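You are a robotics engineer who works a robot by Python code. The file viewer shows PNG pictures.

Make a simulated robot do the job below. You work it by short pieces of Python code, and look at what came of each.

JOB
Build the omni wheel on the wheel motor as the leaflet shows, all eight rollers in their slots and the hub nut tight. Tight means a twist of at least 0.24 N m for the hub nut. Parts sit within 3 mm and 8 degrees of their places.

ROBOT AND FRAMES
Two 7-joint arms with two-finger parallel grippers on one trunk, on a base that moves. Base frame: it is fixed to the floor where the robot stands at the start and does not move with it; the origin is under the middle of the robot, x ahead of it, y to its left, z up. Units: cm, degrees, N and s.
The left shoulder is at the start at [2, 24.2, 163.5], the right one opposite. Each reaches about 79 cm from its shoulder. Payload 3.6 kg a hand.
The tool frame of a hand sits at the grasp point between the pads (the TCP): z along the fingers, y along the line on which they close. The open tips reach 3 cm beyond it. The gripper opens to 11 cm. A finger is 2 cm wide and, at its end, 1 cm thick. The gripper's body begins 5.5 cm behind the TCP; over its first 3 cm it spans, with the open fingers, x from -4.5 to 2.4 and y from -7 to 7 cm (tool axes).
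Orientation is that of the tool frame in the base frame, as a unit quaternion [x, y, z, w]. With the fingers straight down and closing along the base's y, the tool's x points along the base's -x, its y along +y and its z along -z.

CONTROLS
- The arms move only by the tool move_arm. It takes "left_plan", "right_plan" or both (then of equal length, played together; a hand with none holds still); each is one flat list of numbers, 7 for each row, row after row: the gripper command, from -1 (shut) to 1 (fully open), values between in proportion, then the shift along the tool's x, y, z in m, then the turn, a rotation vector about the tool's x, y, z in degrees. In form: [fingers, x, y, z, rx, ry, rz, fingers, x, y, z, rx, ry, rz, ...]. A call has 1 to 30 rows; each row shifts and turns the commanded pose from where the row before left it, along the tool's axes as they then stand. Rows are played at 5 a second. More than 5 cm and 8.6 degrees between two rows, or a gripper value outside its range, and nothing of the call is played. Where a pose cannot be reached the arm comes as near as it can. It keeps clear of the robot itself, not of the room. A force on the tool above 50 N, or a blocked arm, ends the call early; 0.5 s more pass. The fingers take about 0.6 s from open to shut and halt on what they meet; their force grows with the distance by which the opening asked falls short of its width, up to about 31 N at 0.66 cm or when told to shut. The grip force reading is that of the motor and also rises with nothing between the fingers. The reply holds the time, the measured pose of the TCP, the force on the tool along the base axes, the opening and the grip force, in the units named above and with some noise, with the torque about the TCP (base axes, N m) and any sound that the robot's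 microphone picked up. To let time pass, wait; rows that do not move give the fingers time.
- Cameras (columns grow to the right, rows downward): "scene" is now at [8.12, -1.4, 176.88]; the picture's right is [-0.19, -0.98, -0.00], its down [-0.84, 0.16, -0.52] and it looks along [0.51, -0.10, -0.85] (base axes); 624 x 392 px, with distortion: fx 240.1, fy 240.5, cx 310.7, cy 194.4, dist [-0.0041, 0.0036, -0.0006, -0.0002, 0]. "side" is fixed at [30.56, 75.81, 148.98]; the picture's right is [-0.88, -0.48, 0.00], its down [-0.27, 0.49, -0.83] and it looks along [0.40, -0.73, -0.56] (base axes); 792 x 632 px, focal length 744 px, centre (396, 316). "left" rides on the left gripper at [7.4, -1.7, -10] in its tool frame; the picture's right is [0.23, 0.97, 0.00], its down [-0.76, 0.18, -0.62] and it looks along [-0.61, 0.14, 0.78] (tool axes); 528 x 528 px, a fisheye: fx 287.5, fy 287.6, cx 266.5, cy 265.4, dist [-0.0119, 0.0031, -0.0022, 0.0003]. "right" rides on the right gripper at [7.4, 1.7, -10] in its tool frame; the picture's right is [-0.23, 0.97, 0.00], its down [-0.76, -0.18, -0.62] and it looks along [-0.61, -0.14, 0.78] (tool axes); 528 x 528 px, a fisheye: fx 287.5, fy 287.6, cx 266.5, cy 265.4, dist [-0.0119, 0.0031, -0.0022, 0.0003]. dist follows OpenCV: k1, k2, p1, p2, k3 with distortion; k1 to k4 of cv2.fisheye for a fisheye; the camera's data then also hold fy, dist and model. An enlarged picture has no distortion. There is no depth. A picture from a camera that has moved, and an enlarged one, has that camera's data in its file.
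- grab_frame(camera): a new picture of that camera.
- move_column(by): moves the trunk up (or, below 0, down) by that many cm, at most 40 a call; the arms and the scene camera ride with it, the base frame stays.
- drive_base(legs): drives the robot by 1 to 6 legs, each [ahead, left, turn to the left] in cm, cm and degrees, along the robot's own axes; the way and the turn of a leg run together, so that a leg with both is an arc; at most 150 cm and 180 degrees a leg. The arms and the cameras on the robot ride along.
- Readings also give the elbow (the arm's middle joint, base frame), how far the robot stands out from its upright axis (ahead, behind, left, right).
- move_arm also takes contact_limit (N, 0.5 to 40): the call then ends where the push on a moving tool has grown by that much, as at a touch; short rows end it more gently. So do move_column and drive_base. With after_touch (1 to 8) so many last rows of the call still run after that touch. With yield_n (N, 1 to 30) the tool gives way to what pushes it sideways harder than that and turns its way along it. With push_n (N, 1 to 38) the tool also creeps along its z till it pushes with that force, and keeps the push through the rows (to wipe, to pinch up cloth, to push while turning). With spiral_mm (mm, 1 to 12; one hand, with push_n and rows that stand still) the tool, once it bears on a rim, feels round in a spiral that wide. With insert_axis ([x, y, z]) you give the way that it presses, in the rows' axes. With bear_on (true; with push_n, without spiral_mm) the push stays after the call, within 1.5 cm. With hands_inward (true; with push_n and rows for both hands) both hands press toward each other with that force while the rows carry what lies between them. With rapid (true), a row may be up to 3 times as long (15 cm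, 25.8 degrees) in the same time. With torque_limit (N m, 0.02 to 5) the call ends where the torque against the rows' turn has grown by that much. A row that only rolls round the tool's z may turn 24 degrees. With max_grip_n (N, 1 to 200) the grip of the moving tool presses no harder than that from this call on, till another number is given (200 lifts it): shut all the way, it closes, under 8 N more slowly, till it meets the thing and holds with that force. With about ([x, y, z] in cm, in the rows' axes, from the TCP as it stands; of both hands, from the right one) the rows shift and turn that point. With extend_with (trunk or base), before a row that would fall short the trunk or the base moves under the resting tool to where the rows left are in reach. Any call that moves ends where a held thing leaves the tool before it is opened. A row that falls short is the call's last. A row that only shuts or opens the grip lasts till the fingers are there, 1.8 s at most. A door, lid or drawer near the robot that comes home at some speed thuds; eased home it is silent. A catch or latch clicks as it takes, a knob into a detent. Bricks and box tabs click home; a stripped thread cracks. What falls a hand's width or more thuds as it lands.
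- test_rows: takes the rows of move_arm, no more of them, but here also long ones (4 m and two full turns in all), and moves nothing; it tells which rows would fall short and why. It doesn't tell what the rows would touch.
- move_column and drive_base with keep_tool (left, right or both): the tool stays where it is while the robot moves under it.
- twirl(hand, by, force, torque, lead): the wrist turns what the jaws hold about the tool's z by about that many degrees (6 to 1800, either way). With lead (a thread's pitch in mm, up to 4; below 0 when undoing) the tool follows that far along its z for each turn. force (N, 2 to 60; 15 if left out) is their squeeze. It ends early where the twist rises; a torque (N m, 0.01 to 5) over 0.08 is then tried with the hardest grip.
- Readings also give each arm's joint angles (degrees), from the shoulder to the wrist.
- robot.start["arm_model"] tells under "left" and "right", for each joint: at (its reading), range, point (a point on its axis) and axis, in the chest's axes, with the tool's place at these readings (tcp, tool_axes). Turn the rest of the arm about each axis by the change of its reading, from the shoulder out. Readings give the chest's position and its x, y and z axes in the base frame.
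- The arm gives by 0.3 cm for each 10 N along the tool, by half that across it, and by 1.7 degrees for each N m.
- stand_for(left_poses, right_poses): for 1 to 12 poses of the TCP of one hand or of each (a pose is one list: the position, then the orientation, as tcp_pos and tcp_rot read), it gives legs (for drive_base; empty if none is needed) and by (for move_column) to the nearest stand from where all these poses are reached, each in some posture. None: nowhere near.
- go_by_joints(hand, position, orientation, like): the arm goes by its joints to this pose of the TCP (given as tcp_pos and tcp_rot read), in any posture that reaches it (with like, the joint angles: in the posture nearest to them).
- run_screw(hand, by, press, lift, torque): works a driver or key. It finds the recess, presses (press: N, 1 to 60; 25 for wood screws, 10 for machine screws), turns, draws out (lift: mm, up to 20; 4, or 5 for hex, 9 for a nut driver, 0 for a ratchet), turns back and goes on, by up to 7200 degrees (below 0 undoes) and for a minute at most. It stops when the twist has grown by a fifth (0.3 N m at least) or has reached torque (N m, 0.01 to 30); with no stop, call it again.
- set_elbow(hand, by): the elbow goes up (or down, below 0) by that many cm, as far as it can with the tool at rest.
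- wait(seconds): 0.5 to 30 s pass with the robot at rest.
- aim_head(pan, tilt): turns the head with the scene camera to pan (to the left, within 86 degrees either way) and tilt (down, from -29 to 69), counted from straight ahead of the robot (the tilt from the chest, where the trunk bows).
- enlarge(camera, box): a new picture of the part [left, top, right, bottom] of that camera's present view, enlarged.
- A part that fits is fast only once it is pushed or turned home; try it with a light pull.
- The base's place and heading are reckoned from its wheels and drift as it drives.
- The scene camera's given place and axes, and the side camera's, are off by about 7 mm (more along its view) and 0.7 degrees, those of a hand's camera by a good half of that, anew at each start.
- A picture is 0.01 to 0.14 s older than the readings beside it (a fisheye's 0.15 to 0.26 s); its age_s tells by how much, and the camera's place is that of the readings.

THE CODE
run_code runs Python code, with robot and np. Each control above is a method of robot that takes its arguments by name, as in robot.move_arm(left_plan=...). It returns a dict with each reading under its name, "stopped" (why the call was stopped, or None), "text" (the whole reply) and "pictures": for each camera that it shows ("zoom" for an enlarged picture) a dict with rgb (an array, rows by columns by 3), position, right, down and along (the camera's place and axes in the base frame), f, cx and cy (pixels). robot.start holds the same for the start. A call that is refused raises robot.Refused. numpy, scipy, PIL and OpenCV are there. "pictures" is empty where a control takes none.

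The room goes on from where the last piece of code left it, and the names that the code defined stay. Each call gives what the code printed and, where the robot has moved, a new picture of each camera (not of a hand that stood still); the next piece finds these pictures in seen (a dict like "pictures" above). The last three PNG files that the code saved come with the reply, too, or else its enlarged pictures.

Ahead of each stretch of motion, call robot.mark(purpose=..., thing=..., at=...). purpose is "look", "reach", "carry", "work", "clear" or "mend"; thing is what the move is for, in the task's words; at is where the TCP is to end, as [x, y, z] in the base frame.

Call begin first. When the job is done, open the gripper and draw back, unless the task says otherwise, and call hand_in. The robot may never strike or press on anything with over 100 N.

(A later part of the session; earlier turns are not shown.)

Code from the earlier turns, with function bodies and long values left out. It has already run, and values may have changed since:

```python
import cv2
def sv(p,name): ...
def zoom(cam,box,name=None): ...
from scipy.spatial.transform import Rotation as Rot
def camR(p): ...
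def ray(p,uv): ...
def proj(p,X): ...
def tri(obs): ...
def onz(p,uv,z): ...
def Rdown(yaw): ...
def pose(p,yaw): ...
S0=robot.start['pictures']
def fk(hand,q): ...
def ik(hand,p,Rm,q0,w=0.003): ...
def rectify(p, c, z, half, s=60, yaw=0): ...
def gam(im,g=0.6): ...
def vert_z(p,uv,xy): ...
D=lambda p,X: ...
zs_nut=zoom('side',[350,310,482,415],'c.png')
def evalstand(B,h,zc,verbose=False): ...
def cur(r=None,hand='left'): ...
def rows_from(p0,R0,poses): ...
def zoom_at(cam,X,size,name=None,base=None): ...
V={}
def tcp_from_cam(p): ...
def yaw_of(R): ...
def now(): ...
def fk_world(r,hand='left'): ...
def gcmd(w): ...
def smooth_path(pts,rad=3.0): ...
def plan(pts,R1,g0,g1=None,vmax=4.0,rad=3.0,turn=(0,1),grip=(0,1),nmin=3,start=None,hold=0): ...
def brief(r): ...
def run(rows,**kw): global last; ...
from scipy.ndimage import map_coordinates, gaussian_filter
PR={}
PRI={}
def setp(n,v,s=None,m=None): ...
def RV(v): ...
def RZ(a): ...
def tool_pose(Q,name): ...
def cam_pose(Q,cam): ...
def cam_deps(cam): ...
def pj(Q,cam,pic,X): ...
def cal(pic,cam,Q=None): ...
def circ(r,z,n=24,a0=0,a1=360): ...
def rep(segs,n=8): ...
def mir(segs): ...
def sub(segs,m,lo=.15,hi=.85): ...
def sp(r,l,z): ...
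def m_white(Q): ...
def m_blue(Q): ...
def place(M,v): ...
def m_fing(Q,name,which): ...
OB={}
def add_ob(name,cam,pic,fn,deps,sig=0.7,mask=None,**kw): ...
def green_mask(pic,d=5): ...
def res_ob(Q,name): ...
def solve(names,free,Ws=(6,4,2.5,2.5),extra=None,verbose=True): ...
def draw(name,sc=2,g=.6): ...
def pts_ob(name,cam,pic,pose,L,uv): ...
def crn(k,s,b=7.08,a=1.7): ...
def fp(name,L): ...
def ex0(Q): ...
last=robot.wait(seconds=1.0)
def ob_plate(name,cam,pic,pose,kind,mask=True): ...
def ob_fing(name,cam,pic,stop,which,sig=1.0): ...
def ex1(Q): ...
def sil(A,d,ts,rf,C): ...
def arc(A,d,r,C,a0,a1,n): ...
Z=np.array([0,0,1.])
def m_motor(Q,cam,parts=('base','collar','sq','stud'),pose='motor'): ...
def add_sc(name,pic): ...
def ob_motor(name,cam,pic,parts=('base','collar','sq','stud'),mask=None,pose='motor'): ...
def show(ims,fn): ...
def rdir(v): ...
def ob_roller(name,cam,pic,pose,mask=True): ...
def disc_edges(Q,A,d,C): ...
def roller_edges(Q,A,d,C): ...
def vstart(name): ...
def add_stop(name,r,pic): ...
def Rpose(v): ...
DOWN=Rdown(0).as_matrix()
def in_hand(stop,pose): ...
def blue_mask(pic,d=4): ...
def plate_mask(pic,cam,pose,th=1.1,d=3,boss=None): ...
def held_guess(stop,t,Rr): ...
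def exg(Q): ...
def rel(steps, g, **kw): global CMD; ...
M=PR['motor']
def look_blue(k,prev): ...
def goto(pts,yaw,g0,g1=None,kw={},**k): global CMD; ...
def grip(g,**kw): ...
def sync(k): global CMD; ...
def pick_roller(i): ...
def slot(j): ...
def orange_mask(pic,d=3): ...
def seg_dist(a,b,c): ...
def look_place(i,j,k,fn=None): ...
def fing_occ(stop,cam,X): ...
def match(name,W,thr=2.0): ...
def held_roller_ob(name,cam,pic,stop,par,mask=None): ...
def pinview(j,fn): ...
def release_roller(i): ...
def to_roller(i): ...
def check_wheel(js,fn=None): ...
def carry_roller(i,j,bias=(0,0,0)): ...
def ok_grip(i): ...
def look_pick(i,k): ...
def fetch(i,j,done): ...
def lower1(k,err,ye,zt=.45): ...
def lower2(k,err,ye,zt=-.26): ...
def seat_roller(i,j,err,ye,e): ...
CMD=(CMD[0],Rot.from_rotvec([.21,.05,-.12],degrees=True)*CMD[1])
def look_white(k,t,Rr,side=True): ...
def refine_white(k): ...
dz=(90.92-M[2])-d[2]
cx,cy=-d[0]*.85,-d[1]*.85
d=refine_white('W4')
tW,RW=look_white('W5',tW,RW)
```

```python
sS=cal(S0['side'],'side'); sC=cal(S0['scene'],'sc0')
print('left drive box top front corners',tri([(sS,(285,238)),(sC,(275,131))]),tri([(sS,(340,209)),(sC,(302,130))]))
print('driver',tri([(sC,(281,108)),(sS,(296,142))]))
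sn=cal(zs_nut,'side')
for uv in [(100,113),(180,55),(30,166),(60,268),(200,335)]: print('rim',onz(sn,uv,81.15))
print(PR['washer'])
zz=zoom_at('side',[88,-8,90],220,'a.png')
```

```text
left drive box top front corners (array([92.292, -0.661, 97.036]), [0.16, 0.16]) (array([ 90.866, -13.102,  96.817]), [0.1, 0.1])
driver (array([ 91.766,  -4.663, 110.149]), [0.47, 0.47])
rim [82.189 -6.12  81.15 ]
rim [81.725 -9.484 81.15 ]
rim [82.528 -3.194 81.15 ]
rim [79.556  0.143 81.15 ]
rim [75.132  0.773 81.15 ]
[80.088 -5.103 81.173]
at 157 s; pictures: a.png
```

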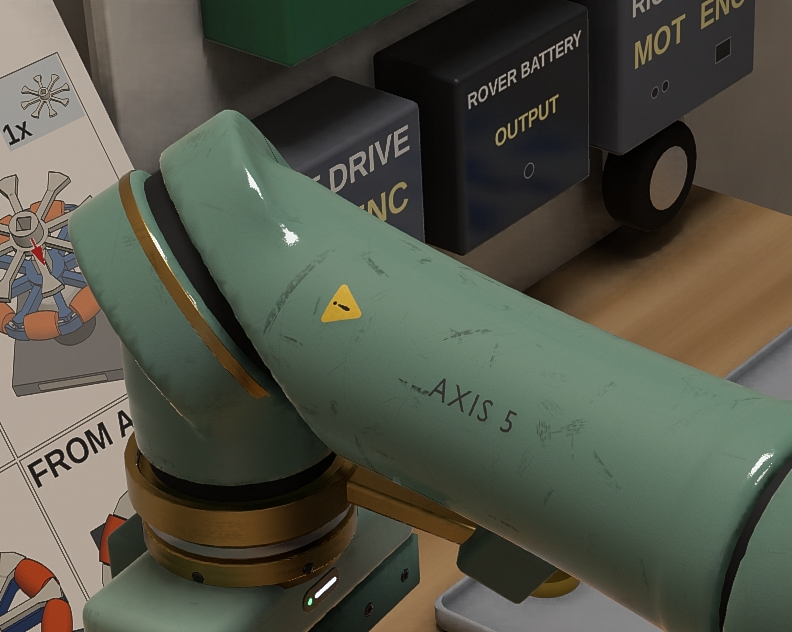

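```python
sync('W5'); print(yaw_of(CMD[1]))
robot.mark(purpose='clear',thing='white cover plate',at=(CMD[0]+[0,0,4]).round(2).tolist())
grip(gcmd(4.3))
A_=PR['washer']; hov=np.array([A_[0],A_[1],85.6]); p0=CMD[0]; mid=(p0+hov)/2; mid[2]=97
robot.mark(purpose='reach',thing='brass washer',at=[round(A_[0],2),round(A_[1],2),83.52])
goto([[p0[0],p0[1],97.5],mid,hov+[0,0,4],hov],-6.2,gcmd(4.3),vmax=3.8,rad=[2,6,3.5],turn=(.2,.9),hold=2)
V['A0']=dict(r=last,pl=zoom_at('left',A_+[0,0,.5],150),side=zoom_at('side',A_+[0,0,1.5],132)); add_stop('A0',last,V['A0']['pl'])
add_ob('aA0','A0',V['A0']['pl'],lambda Q:disc_edges(Q,Q['washer'],Z,cam_pose(Q,'A0')[0]),['washer','dwa'],mask=green_mask(V['A0']['pl']))
solve(['aA0'],['st_A0'],Ws=(12,7,4,2)); print(vstart('A0')[0]-CMD[0],yaw_of(vstart('A0')[1]))
zw=zoom_at('side',M[:3]+[0,0,1],170); setp('cover',PR['whiteW5']); ob_plate('coverS','side',zw,'cover','w'); OB['coverS']['mask']=orange_mask(zw,0); solve(['coverS'],['cover'],Ws=(4,3,2))
show([draw('aA0',1),gam(V['A0']['side']['rgb'])],'a.png'); show([gam(zw['rgb'],.75)],'b.png')
```

```text
[ 0.35  0.   -0.  ]
t 158.0 stopped None | tcp [73.27, 23.16, 92.24] cam-tcp [73.17 23.28 92.21] ypr [0.48 0.01 0.12] | F [0.4, -0.1, -0.5] T [0.01, 0.0, -0.03] w 4.32 gf 0.1 | q [5.9, 57.4, 9.0, 80.9, 94.2, -115.0, 46.1] chest [21.96, -21.32, 127.49]
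   > left joints allow a turn about the tool's z of: [210.0, -130.0]
t 161.1 stopped None | tcp [80.18, -5.21, 85.62] cam-tcp [80.12 -5.1  85.67] ypr [-5.94 -0.1  -0.11] | F [-0.1, -0.1, 0.3] T [0.03, 0.0, -0.02] w 4.32 gf 0.1 | q [40.0, 29.0, -26.5, 66.5, 74.2, -111.8, 60.0] chest [21.96, -21.34, 127.48]
   > left joints allow a turn about the tool's z of: [230.0, -180.0]
aA0:58/0.01
   st_A0 [ 0.092  0.02  -0.105 -0.031  0.022 -0.001] +- [0.012 0.011 0.019 0.14  0.135 0.25 ]
[ 0.154 -0.031 -0.059] [-6.009 -0.087 -0.087]
coverS:229/0.23
   cover [73.309 23.241 89.008 22.971 -0.003 -0.019] +- [0.022 0.027 0.031 0.028 0.042 0.042]
at 161 s; pictures: scene, left, side, a.png, b.png
```

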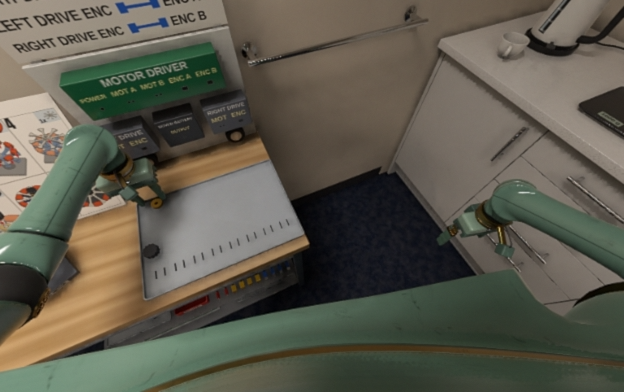

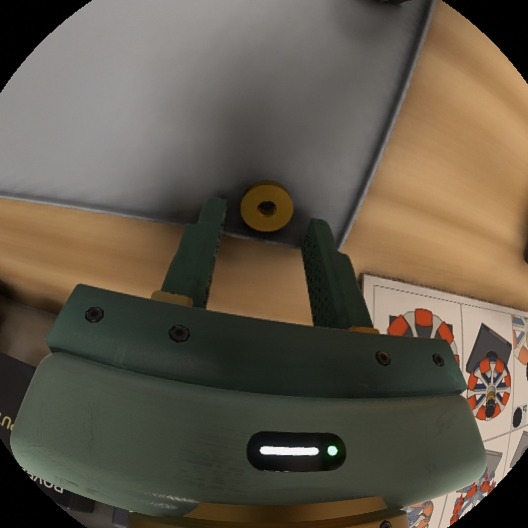

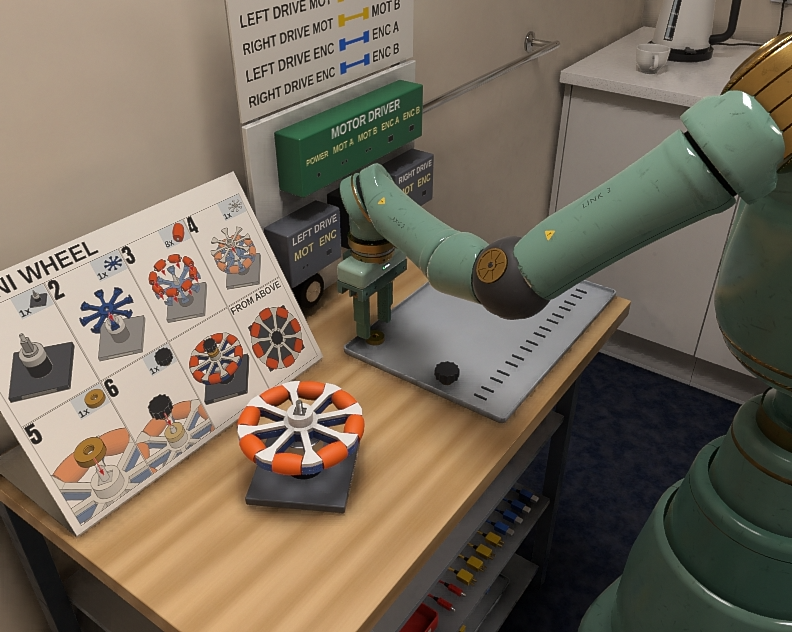

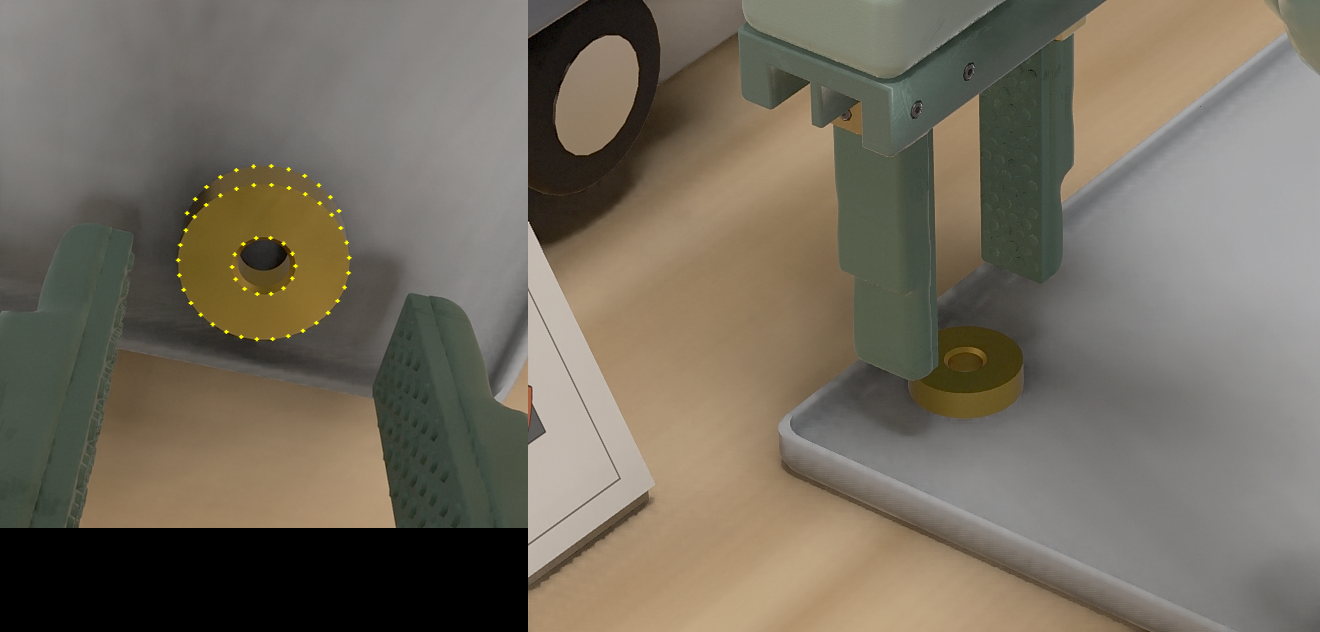

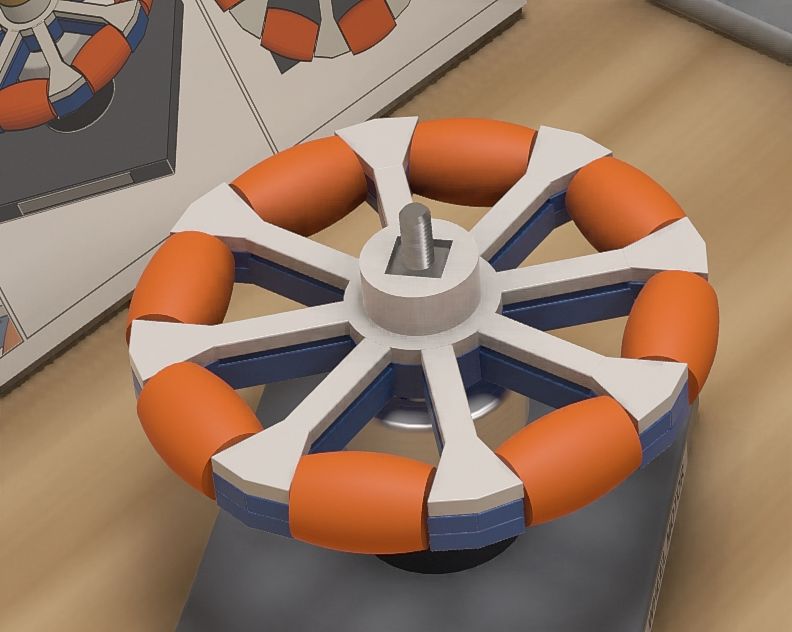

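```python
sync('A0'); CMD=(CMD[0],Rot.from_rotvec([-.05,0,.2],degrees=True)*CMD[1]); tg=np.array([A_[0],A_[1],83.55])
goto([tg+[0,0,1.1],tg],-6.0,gcmd(4.3),vmax=1.0,rad=.7)
grip(-1,max_grip_n=15)
def look_washer(k,at_motor=True):
    p,R=cur(); X=p+R.apply(PR['hw'][:3])
    V[k]=dict(r=last,mot=zoom_at('left',X-[0,0,.5],120)); add_stop(k,last,V[k]['mot'])
    def mk(cam):
        def fn(Q):
            p,R=tool_pose(Q,k); v=Q['hw']; return disc_edges(Q,p+R@v[:3],R@RV([v[3],v[4],0])@[0,0,-1],cam_pose(Q,cam)[0])
        return fn
    add_ob('ha'+k,k,V[k]['mot'],mk(k),['hw','dwa','st_'+k]); OB['ha'+k]['stop']=k
    solve(['ha'+k],['hw'],Ws=(10,6,3,2),verbose=not at_motor)
    if not at_motor: return
    V[k].update(pl=zoom_at('left',PR['cover'][:3]+R.apply([1,0,0]),280),side=zoom_at('side',M[:3]+[0,0,3],160))
    for nm,cam,pic in (('cw'+k,k,V[k]['pl']),('cs'+k,'side',V[k]['side'])): ob_plate(nm,cam,pic,'cover','w'); OB[nm]['stop']=k; OB[nm]['mask']|=orange_mask(pic,0)
    add_ob('has'+k,'side',V[k]['side'],mk('side'),['hw','dwa','st_'+k]); OB['has'+k]['stop']=k
    solve(['cw'+k],['st_'+k],Ws=(7,4,2),verbose=False)
    solve(['cw'+k,'ha'+k,'has'+k],['st_'+k,'hw'],Ws=(4,3,2))
    p,R=tool_pose(PR,k); d=p+R@PR['hw'][:3]-M[:3]; print('   washer top - shaft',d); return d
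setp('hw',[0,0,2.38,0,0],[.3,.1,.1,1,1]); look_washer('A1',False)
assert 2.6<last['left_gripper_width']<3.05 and np.hypot(*PR['hw'][:2])<.25
psi=-6.0; off=Rdown(psi).apply(PR['hw'][:3]); hov=np.array([M[0],M[1],91.83+.8+.5])-off; p0=CMD[0]
robot.mark(purpose='carry',thing='brass washer',at=(np.array([M[0],M[1],91.13])-off).round(2).tolist())
mid=(p0+hov)/2; mid[2]=97.2
goto([p0+[0,0,7],mid,[hov[0],hov[1],97.4],hov],psi,-1,vmax=3.8,rad=[4,6,1.8],hold=2)
d=look_washer('A2')
show([draw('haA2',1),draw('cwA2',1),draw('hasA2',1)],'a.png')
```

```text
t 162.2 stopped None | tcp [80.09, -5.08, 83.54] cam-tcp [80.01 -5.11 83.5 ] ypr [-5.92 -0.04 -0.12] | F [0.0, 0.2, -0.3] T [-0.02, -0.04, 0.01] w 4.32 gf 0.1 | q [39.5, 28.0, -27.1, 63.2, 71.4, -107.1, 56.7] chest [21.97, -21.35, 127.48]
   > left joints allow a turn about the tool's z of: [230.0, -180.0]
t 163.1 stopped None | tcp [80.1, -5.08, 83.56] cam-tcp [80.   -5.1  83.53] ypr [-5.9   0.02 -0.08] | F [-0.6, 0.5, 1.4] T [0.06, 0.01, 0.01] w 2.9 gf 13.6 | q [39.6, 28.0, -27.1, 63.1, 71.4, -107.2, 56.7] chest [21.95, -21.34, 127.48]
   > left joints allow a turn about the tool's z of: [230.0, -180.0]
haA1:53/0.03
   hw [ 0.05  -0.018  2.357 -0.25  -0.02 ] +- [0.009 0.003 0.016 0.265 0.214]
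t 166.2 stopped None | tcp [73.29, 23.36, 95.35] cam-tcp [73.41 23.46 95.63] ypr [-5.97  0.02 -0.1 ] | F [-0.6, 0.4, -0.8] T [-0.03, -0.04, 0.0] w 2.9 gf 14.3 | q [5.6, 60.2, 11.1, 83.6, 99.9, -120.2, 44.0] chest [21.96, -21.32, 127.46]
   > left joints allow a turn about the tool's z of: [220.0, -130.0]
cwA2:168/0.22 haA2:53/0.03 hasA2:34/0.22
   st_A2 [-0.055  0.006  0.005 -0.164 -0.024 -0.046] +- [0.008 0.011 0.009 0.087 0.068 0.043]
   hw [ 0.044 -0.013  2.362 -0.166 -0.081] +- [0.006 0.002 0.011 0.218 0.175]
   washer top - shaft [-0.057  0.14   5.737]
at 166 s; pictures: scene, left, side, a.png
```

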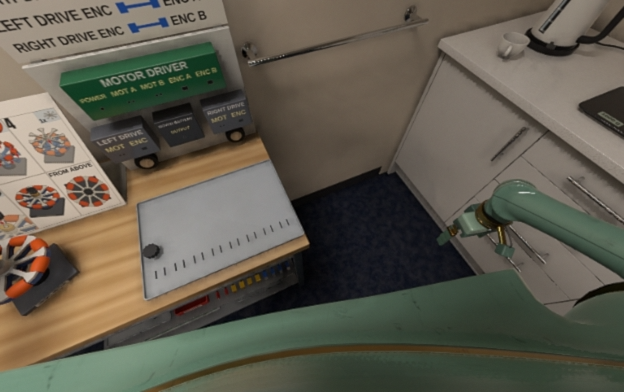

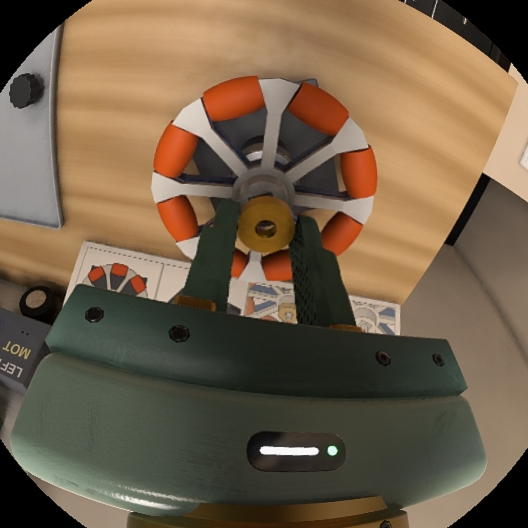

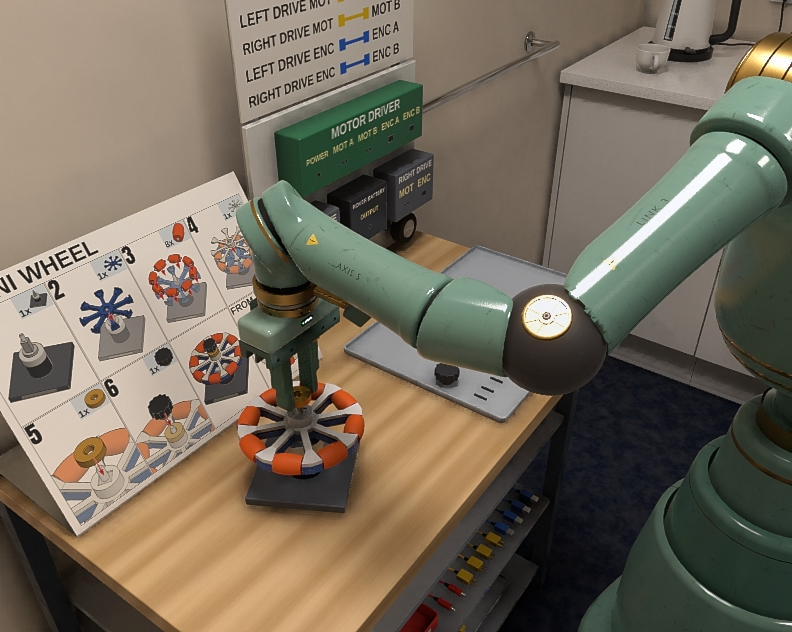

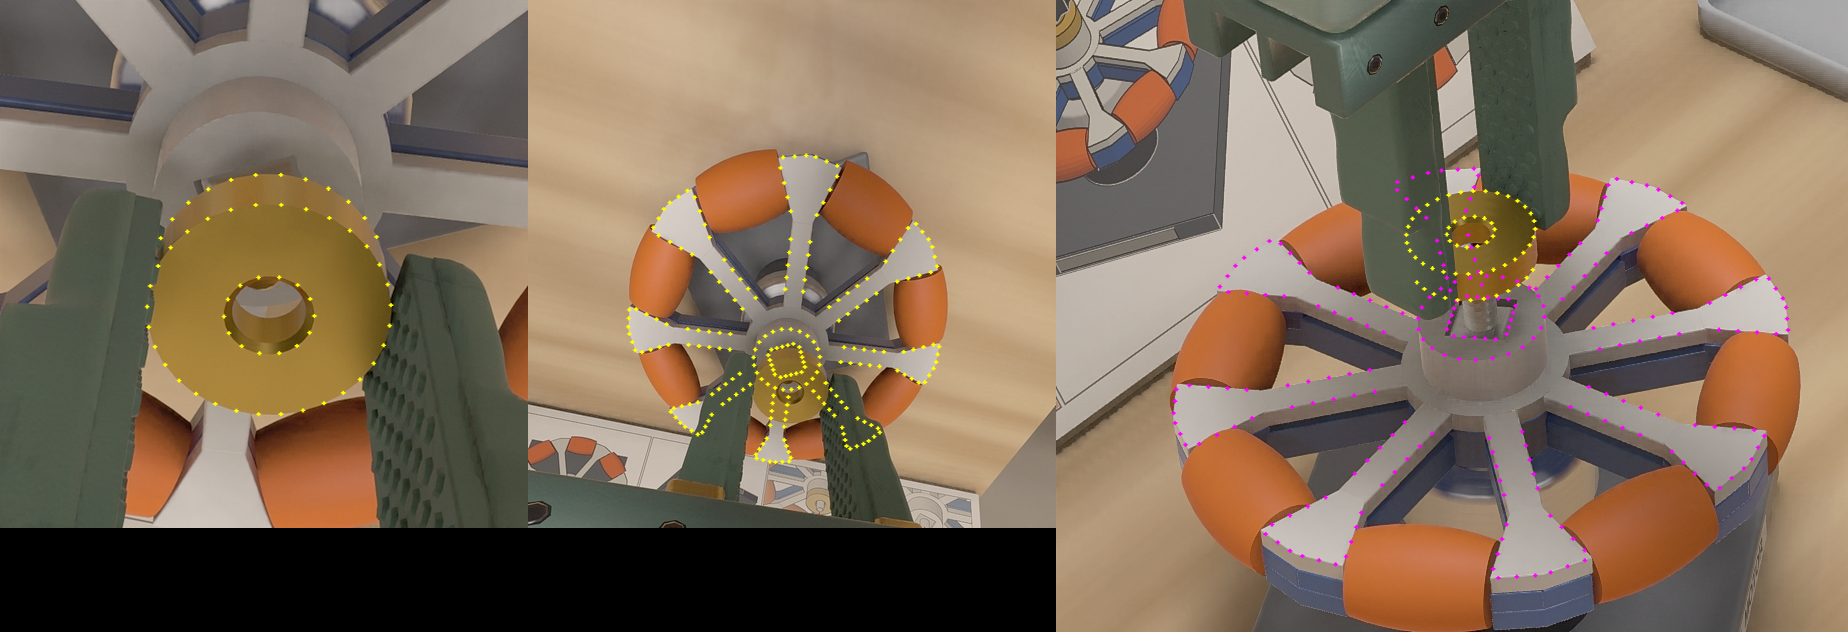

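```python
sync('A2'); cx,cy=-d[0]*.9,-d[1]*.95
r=rel([(cx*.7,cy*.7,-.1,0),(cx*.3,cy*.3,-.15,0),(0,0,-.2,0),(0,0,-.25,0),(0,0,-.3,0),(0,0,-.35,0),(0,0,-.3,0),(0,0,-.25,0),(0,0,-.15,0),(0,0,0,0),(0,0,0,0)],-1,contact_limit=5)
d=look_washer('A3')
show([draw('haA3',1),draw('cwA3',1),draw('hasA3',1)],'a.png')
```

```text
t 168.6 stopped None | tcp [73.36, 23.17, 93.43] cam-tcp [73.36 23.05 93.43] ypr [-6.   -0.04 -0.11] | F [-0.6, 0.5, 2.0] T [0.02, 0.02, -0.03] w 2.9 gf 14.3 | q [6.4, 58.0, 9.8, 81.7, 96.2, -117.7, 41.4] chest [21.95, -21.32, 127.46]
   > left joints allow a turn about the tool's z of: [210.0, -130.0]
cwA3:163/0.22 haA3:50/0.05 hasA3:34/0.22
   st_A3 [ 0.019  0.111  0.101 -0.097  0.024 -0.056] +- [0.007 0.008 0.008 0.08  0.077 0.039]
   hw [ 0.033 -0.015  2.388 -0.172 -0.142] +- [0.005 0.002 0.009 0.213 0.169]
   washer top - shaft [ 0.038 -0.053  3.75 ]
at 169 s; pictures: scene, left, side, a.png
```

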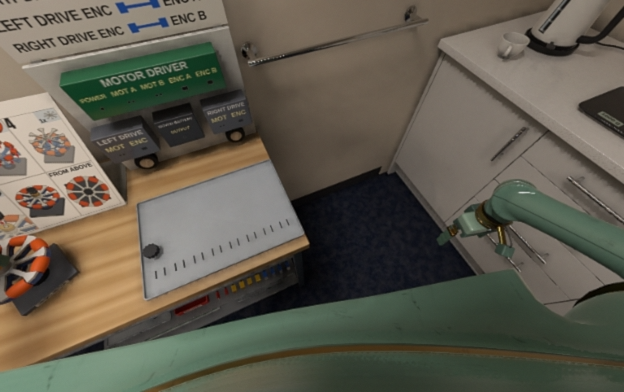

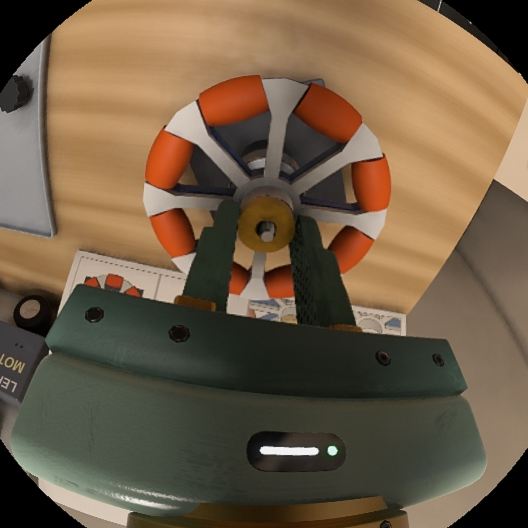

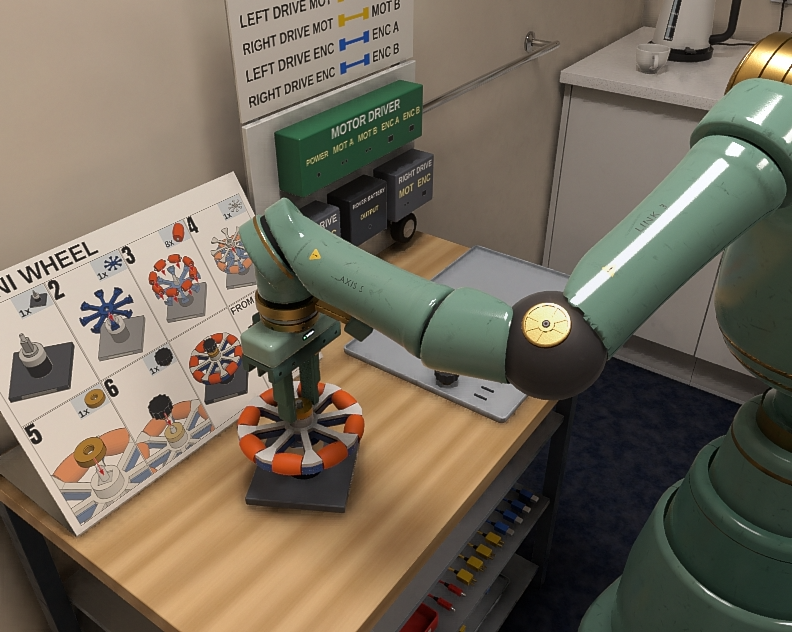

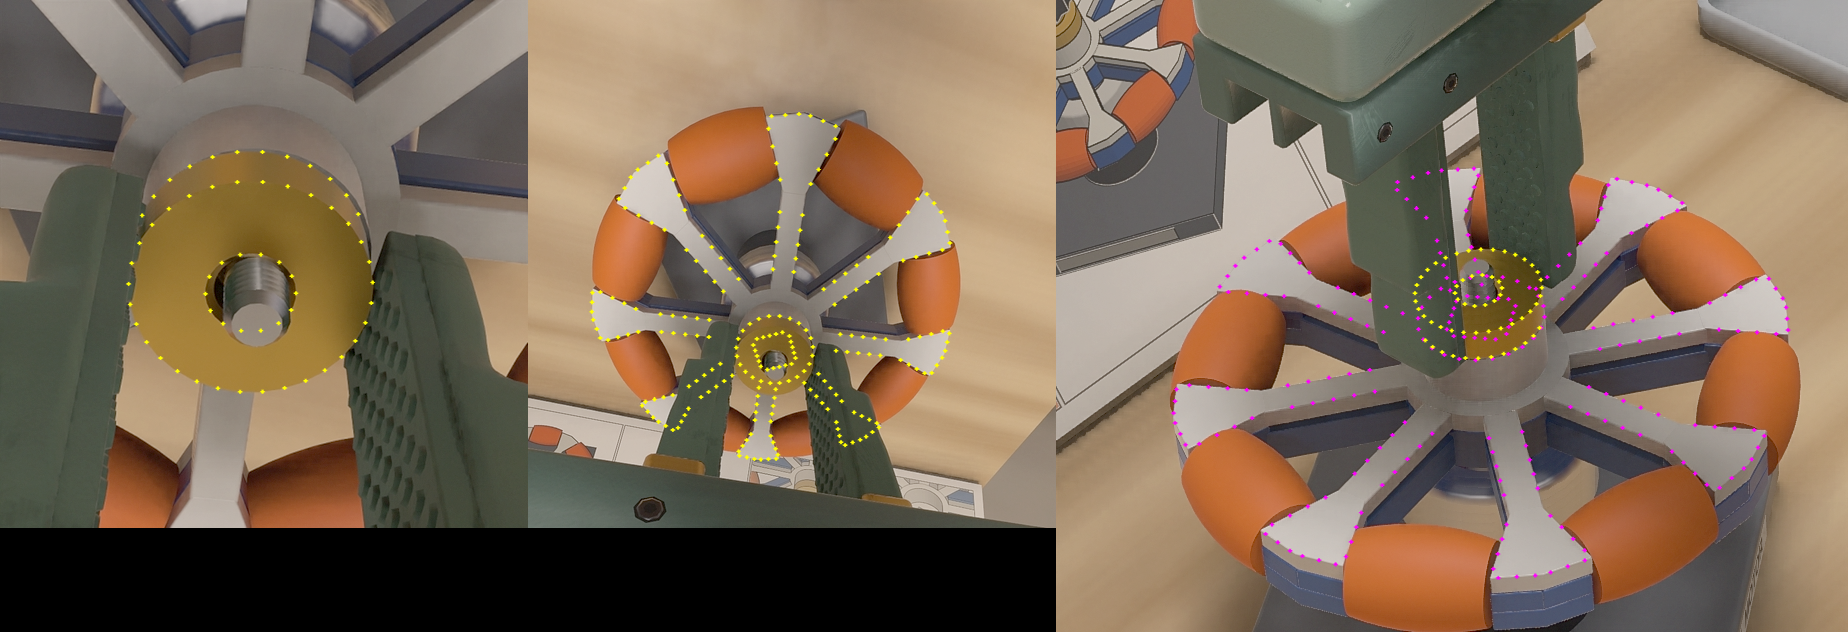

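```python
def nut_local(Q):
    r0,a,h,rb,H=Q['dn']; th=np.radians(np.arange(0,360,5.)+2.5); out=[]
    for dt in (-.004,.004):
        t=th+dt; r=r0+a*np.cos(12*t); out.append(np.stack([r*np.cos(t),r*np.sin(t),0*t],1))
    return np.stack(out,1)
setp('dn',[1.71,.09,1.35,.9,2.4],.1)
X,_=tri([(cal(zs_nut,'side'),(583,353)),(cal(V['A']['nut'],'A'),(1262-1056,308))])
t=onz(cal(V['A']['nut'],'A'),(1232-1056,383),X[2])-X; ph=np.degrees(np.arctan2(t[1],t[0]))%30; print(X,ph,np.linalg.norm(t))
setp('nut',list(X)+[ph])
add_ob('nA','A',V['A']['nut'],lambda Q:place(nut_local(Q),Q['nut']),['nut','dn']); add_ob('nS','side',zs_nut,lambda Q:place(nut_local(Q),Q['nut']),['nut','dn'])
solve(['nA','nS'],['nut','dn'],Ws=(5,3,2))
# pitch
pic=cal(V['W5']['mot'],'W5'); C=pic['position']; e1=np.r_[(C-M[:3])[:2],0]; e1/=np.linalg.norm(e1); zz=np.linspace(90.4,91.6,600); prof=0
g=pic['rgb'].astype(float).mean(2); best=[]
for a in (-40,-20,0,20,40):
    uv=proj(pic,np.array([M[0],M[1],0])+.39*(RZ(a)@e1)+zz[:,None]*Z); pr=map_coordinates(g,[uv[:,1],uv[:,0]],order=1); pr=pr-gaussian_filter(pr,60)
    ps=np.linspace(.07,.3,400); sp_=np.abs(np.exp(2j*np.pi*zz[None]/ps[:,None])@(pr*np.hanning(600))); best.append(ps[sp_.argmax()])
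print('pitch cm',np.round(best,3))
show([draw('nA',1),draw('nS',1),gam(zoom_at('left',[M[0],M[1],91.4],50)['rgb'])],'a.png')
```

```text
[65.77  -1.31  82.782] 21.759832769507092 1.790893455639139
nA:71/0.39 nS:72/0.22
   nut [65.799 -1.346 82.762 24.701] +- [0.003 0.002 0.003 0.155]
   dn [1.675 0.085 1.35  0.9   2.4  ] +- [0.002 0.003 0.1   0.1   0.1  ]
pitch cm [0.124 0.3   0.124 0.125 0.124]
at 169 s; pictures: a.png
```

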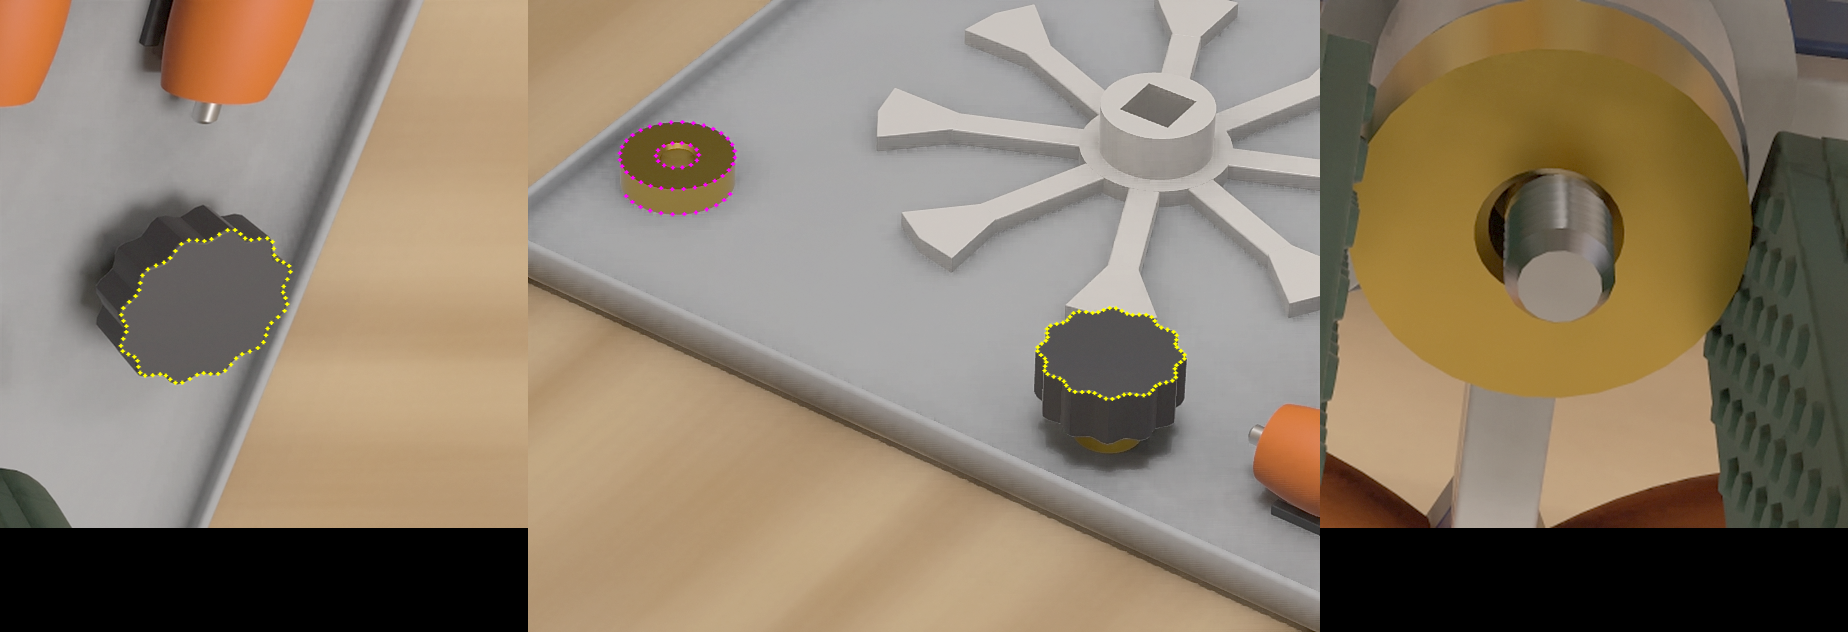

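```python
sync('A3')
robot.mark(purpose='clear',thing='brass washer',at=(CMD[0]+[0,0,3.5]).round(2).tolist())
grip(gcmd(4.8))
N_=PR['nut']; hov=np.array([N_[0],N_[1],87.0]); p0=CMD[0]; mid=(p0+hov)/2; mid[2]=97
robot.mark(purpose='reach',thing='hub nut',at=[round(N_[0],2),round(N_[1],2),84.55])
goto([[p0[0],p0[1],97.5],mid,hov+[0,0,4],hov],39.7,gcmd(4.8),vmax=3.8,rad=[1.8,6,3.5],turn=(.15,.9),hold=2)
V['N0']=dict(r=last,pl=zoom_at('left',N_[:3],150)); add_stop('N0',last,V['N0']['pl'])
add_ob('nN0','N0',V['N0']['pl'],lambda Q:place(nut_local(Q),Q['nut']),['nut','dn'])
solve(['nN0'],['st_N0'],Ws=(10,6,4,2)); print(vstart('N0')[0]-CMD[0],yaw_of(vstart('N0')[1]))
zw=zoom_at('side',M[:3]+[0,0,1],170)
show([draw('nN0',1),gam(zw['rgb'],.75)],'a.png')
```

```text
t 169.6 stopped None | tcp [73.39, 23.16, 93.39] cam-tcp [73.38 23.03 93.39] ypr [-6.01 -0.01 -0.09] | F [-0.4, 0.3, -0.1] T [0.02, 0.03, 0.02] w 4.82 gf 0.0 | q [6.5, 58.0, 9.8, 81.7, 96.1, -117.7, 41.4] chest [21.97, -21.33, 127.45]
   > left joints allow a turn about the tool's z of: [210.0, -130.0]
t 172.3 stopped None | tcp [65.71, -1.43, 86.8] cam-tcp [65.75 -1.38 86.88] ypr [39.34 -0.    0.26] | F [-0.5, 0.3, 1.1] T [-0.01, 0.0, 0.02] w 4.82 gf 0.1 | q [13.3, 45.8, -22.9, 108.2, 84.6, -116.9, 127.5] chest [21.96, -21.34, 127.49]
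   > left joints allow a turn about the tool's z of: [300.0, -40.0]
nN0:72/0.39
   st_N0 [ 0.038 -0.017  0.019  0.131 -0.129  0.008] +- [0.01  0.011 0.019 0.134 0.134 0.138]
[-0.029 -0.076 -0.142] [39.365 -0.145  0.386]
at 172 s; pictures: scene, left, side, a.png
```

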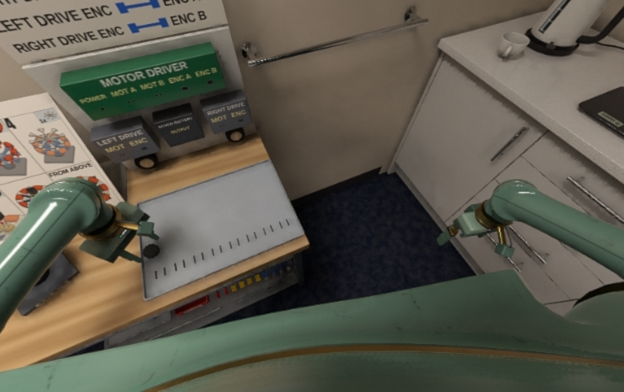

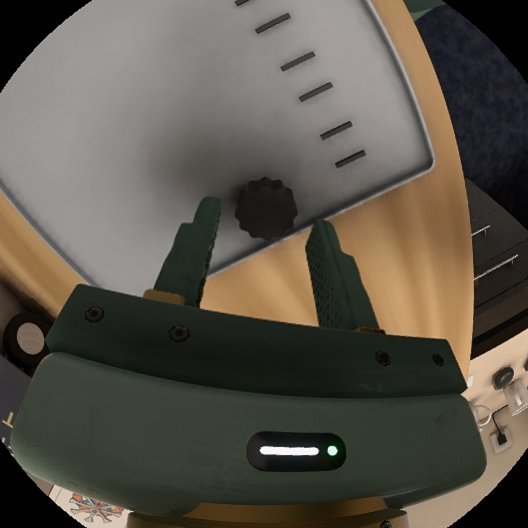

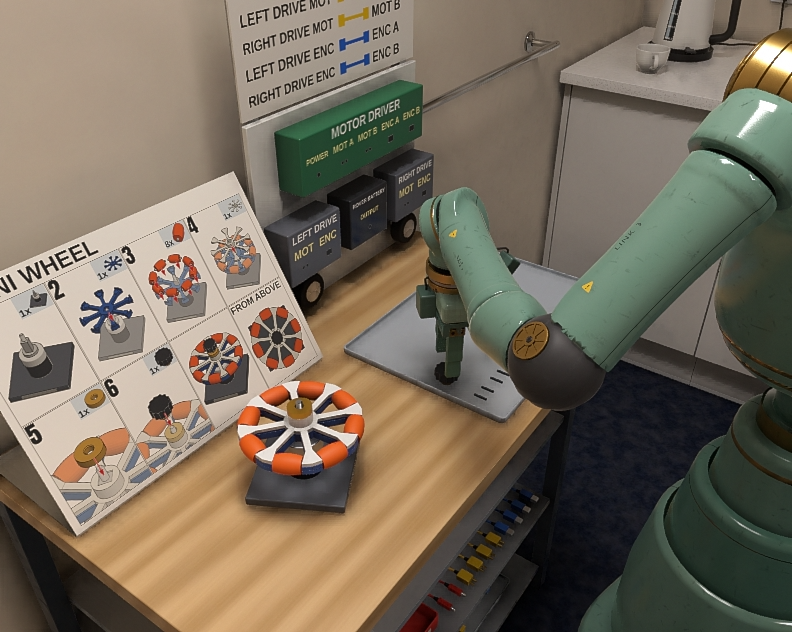

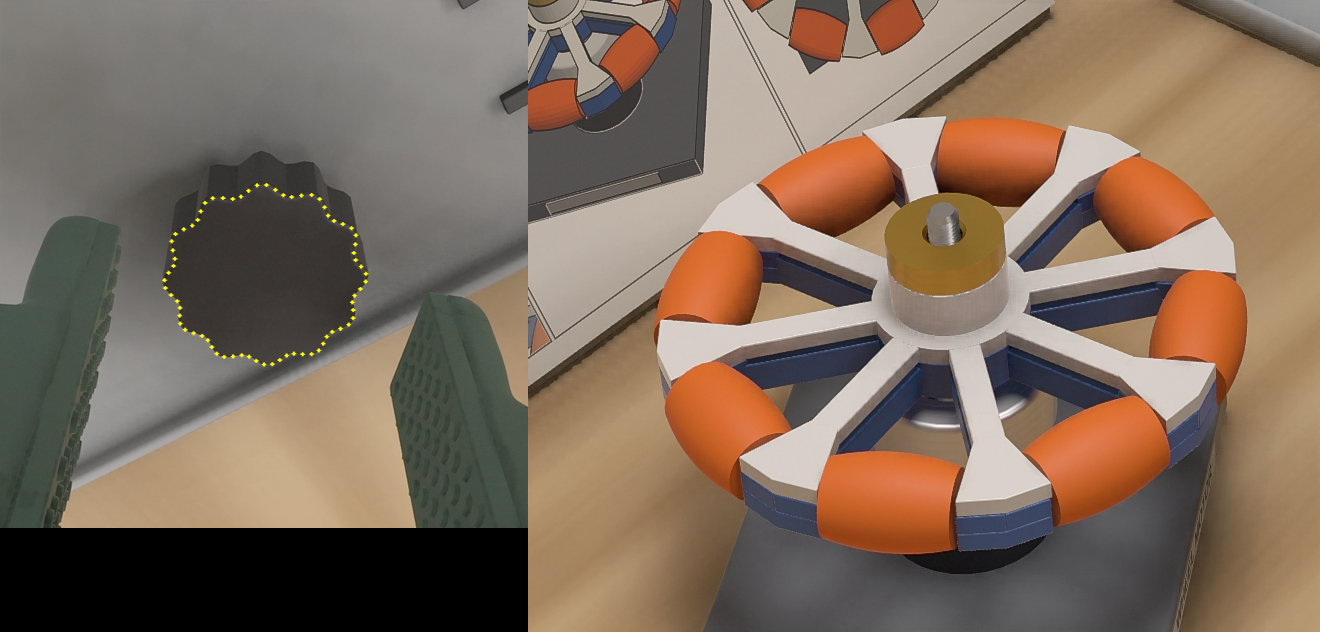

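```python
sync('N0'); tg=np.array([N_[0],N_[1],84.56])+Rdown(39.7).apply([.02,0,0])
goto([tg+[0,0,1.2],tg],39.9,gcmd(4.8),vmax=1.1,rad=.7)
grip(-1,max_grip_n=20)
def look_nut(k,at_motor=True,spin=False):
    p,R=cur(); X=p+R.apply(PR['hn'][:3])
    V[k]=dict(r=last,mot=zoom_at('left',X-[0,0,1],140)); add_stop(k,last,V[k]['mot'])
    def fn(Q):
        p,R=tool_pose(Q,k); v=Q['hn']; return (nut_local(Q)@(DOWN@Rpose(v)).T+v[:3])@R.T+p
    add_ob('hn'+k,k,V[k]['mot'],fn,['hn','dn','st_'+k],sig=1.2); OB['hn'+k]['stop']=k
    solve(['hn'+k],['hn'],Ws=(10,6,4,3),verbose=not at_motor)
    if not at_motor: return
    V[k].update(pl=zoom_at('left',PR['cover'][:3]+R.apply([1,0,0]),270),side=zoom_at('side',M[:3]+[0,0,3],160))
    for nm,cam,pic in (('cw'+k,k,V[k]['pl']),('cs'+k,'side',V[k]['side'])):
        ob_plate(nm,cam,pic,'cover','w'); OB[nm]['stop']=k; OB[nm]['mask']|=orange_mask(pic,0)
        m=np.zeros(pic['rgb'].shape[:2],np.uint8); q=np.vstack([circ(1.85,7.4).mean(1),circ(1.85,4.5).mean(1),circ(1.6,2.9).mean(1)])+M[:3]
        cv2.fillConvexPoly(m,cv2.convexHull(pj(PR,cam,pic,q).round().astype(np.int32)),1); OB[nm]['mask']|=m>0
    add_ob('hns'+k,'side',V[k]['side'],fn,['hn','dn','st_'+k]); OB['hns'+k]['stop']=k
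    PRI['cover']=(PR['cover'].copy(),np.array([.03,.03,.01,1,.1,.1])); solve(['cs'+k],['cover'],Ws=(5,3,2),verbose=False)
    solve(['cw'+k],['st_'+k],Ws=(7,4,2),verbose=False)
    solve(['cw'+k,'hn'+k,'hns'+k],['st_'+k,'hn'],Ws=(4,3,2.5))
    p,R=tool_pose(PR,k); top=p+R@PR['hn'][:3]; ax=R@DOWN@Rpose(PR['hn'])@Z; d=top-2.39*ax-M[:3]
    print('   nut bottom - collar',d,'axis',np.degrees(ax[:2]).round(2),'top',(top-M[:3]).round(3),'cover',PR['cover'].round(2)); return d
setp('hn',[0,0,1.8,-15,0,0],[.3,.1,.1,8,.5,.5]); look_nut('N1',False)
show([draw('hnN1',2)],'a.png')
for psi in (90,105,120):
    off=Rdown(psi).apply(PR['hn'][:3]); hov=np.array([M[0],M[1],91.83+2.39+.5])-off; p0=CMD[0]; mid=(p0+hov)/2; mid[2]=98
    rows=plan([p0+[0,0,8],mid,[hov[0],hov[1],98.3],hov],Rdown(psi),-1,start=CMD,vmax=3.8,rad=[4,6,1.7],turn=(.15,.92))
    print(psi,len(rows)//7,robot.test_rows(left_plan=rows+[-1,0,0,.006,0,0,0]+[-1,0,0,0,0,0,40]*8)['text'])
```

```text
t 173.4 stopped None | tcp [65.56, -1.33, 84.57] cam-tcp [65.66 -1.38 84.57] ypr [39.79  0.09  0.24] | F [-0.4, -0.7, 0.3] T [-0.03, -0.01, 0.03] w 4.82 gf 0.0 | q [12.0, 44.0, -23.2, 105.0, 80.1, -112.9, 123.9] chest [21.96, -21.33, 127.48]
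   > left joints allow a turn about the tool's z of: [300.0, -50.0]
t 174.4 stopped None | tcp [65.77, -1.53, 84.62] cam-tcp [65.76 -1.43 84.65] ypr [39.77  0.02  0.23] | F [-0.7, -0.5, 0.1] T [-0.01, 0.01, -0.01] w 3.31 gf 17.7 | q [12.2, 43.9, -23.2, 105.0, 80.2, -113.0, 124.0] chest [21.97, -21.34, 127.48]
   > left joints allow a turn about the tool's z of: [300.0, -50.0]
hnN1:66/0.41
   hn [ -0.017  -0.017   1.768 -15.035  -0.15    0.825] +- [0.017 0.006 0.028 0.235 0.285 0.292]
90 12 every row is in reach
105 13 every row is in reach
120 15 every row is in reach
at 174 s; pictures: scene, left, side, a.png
```

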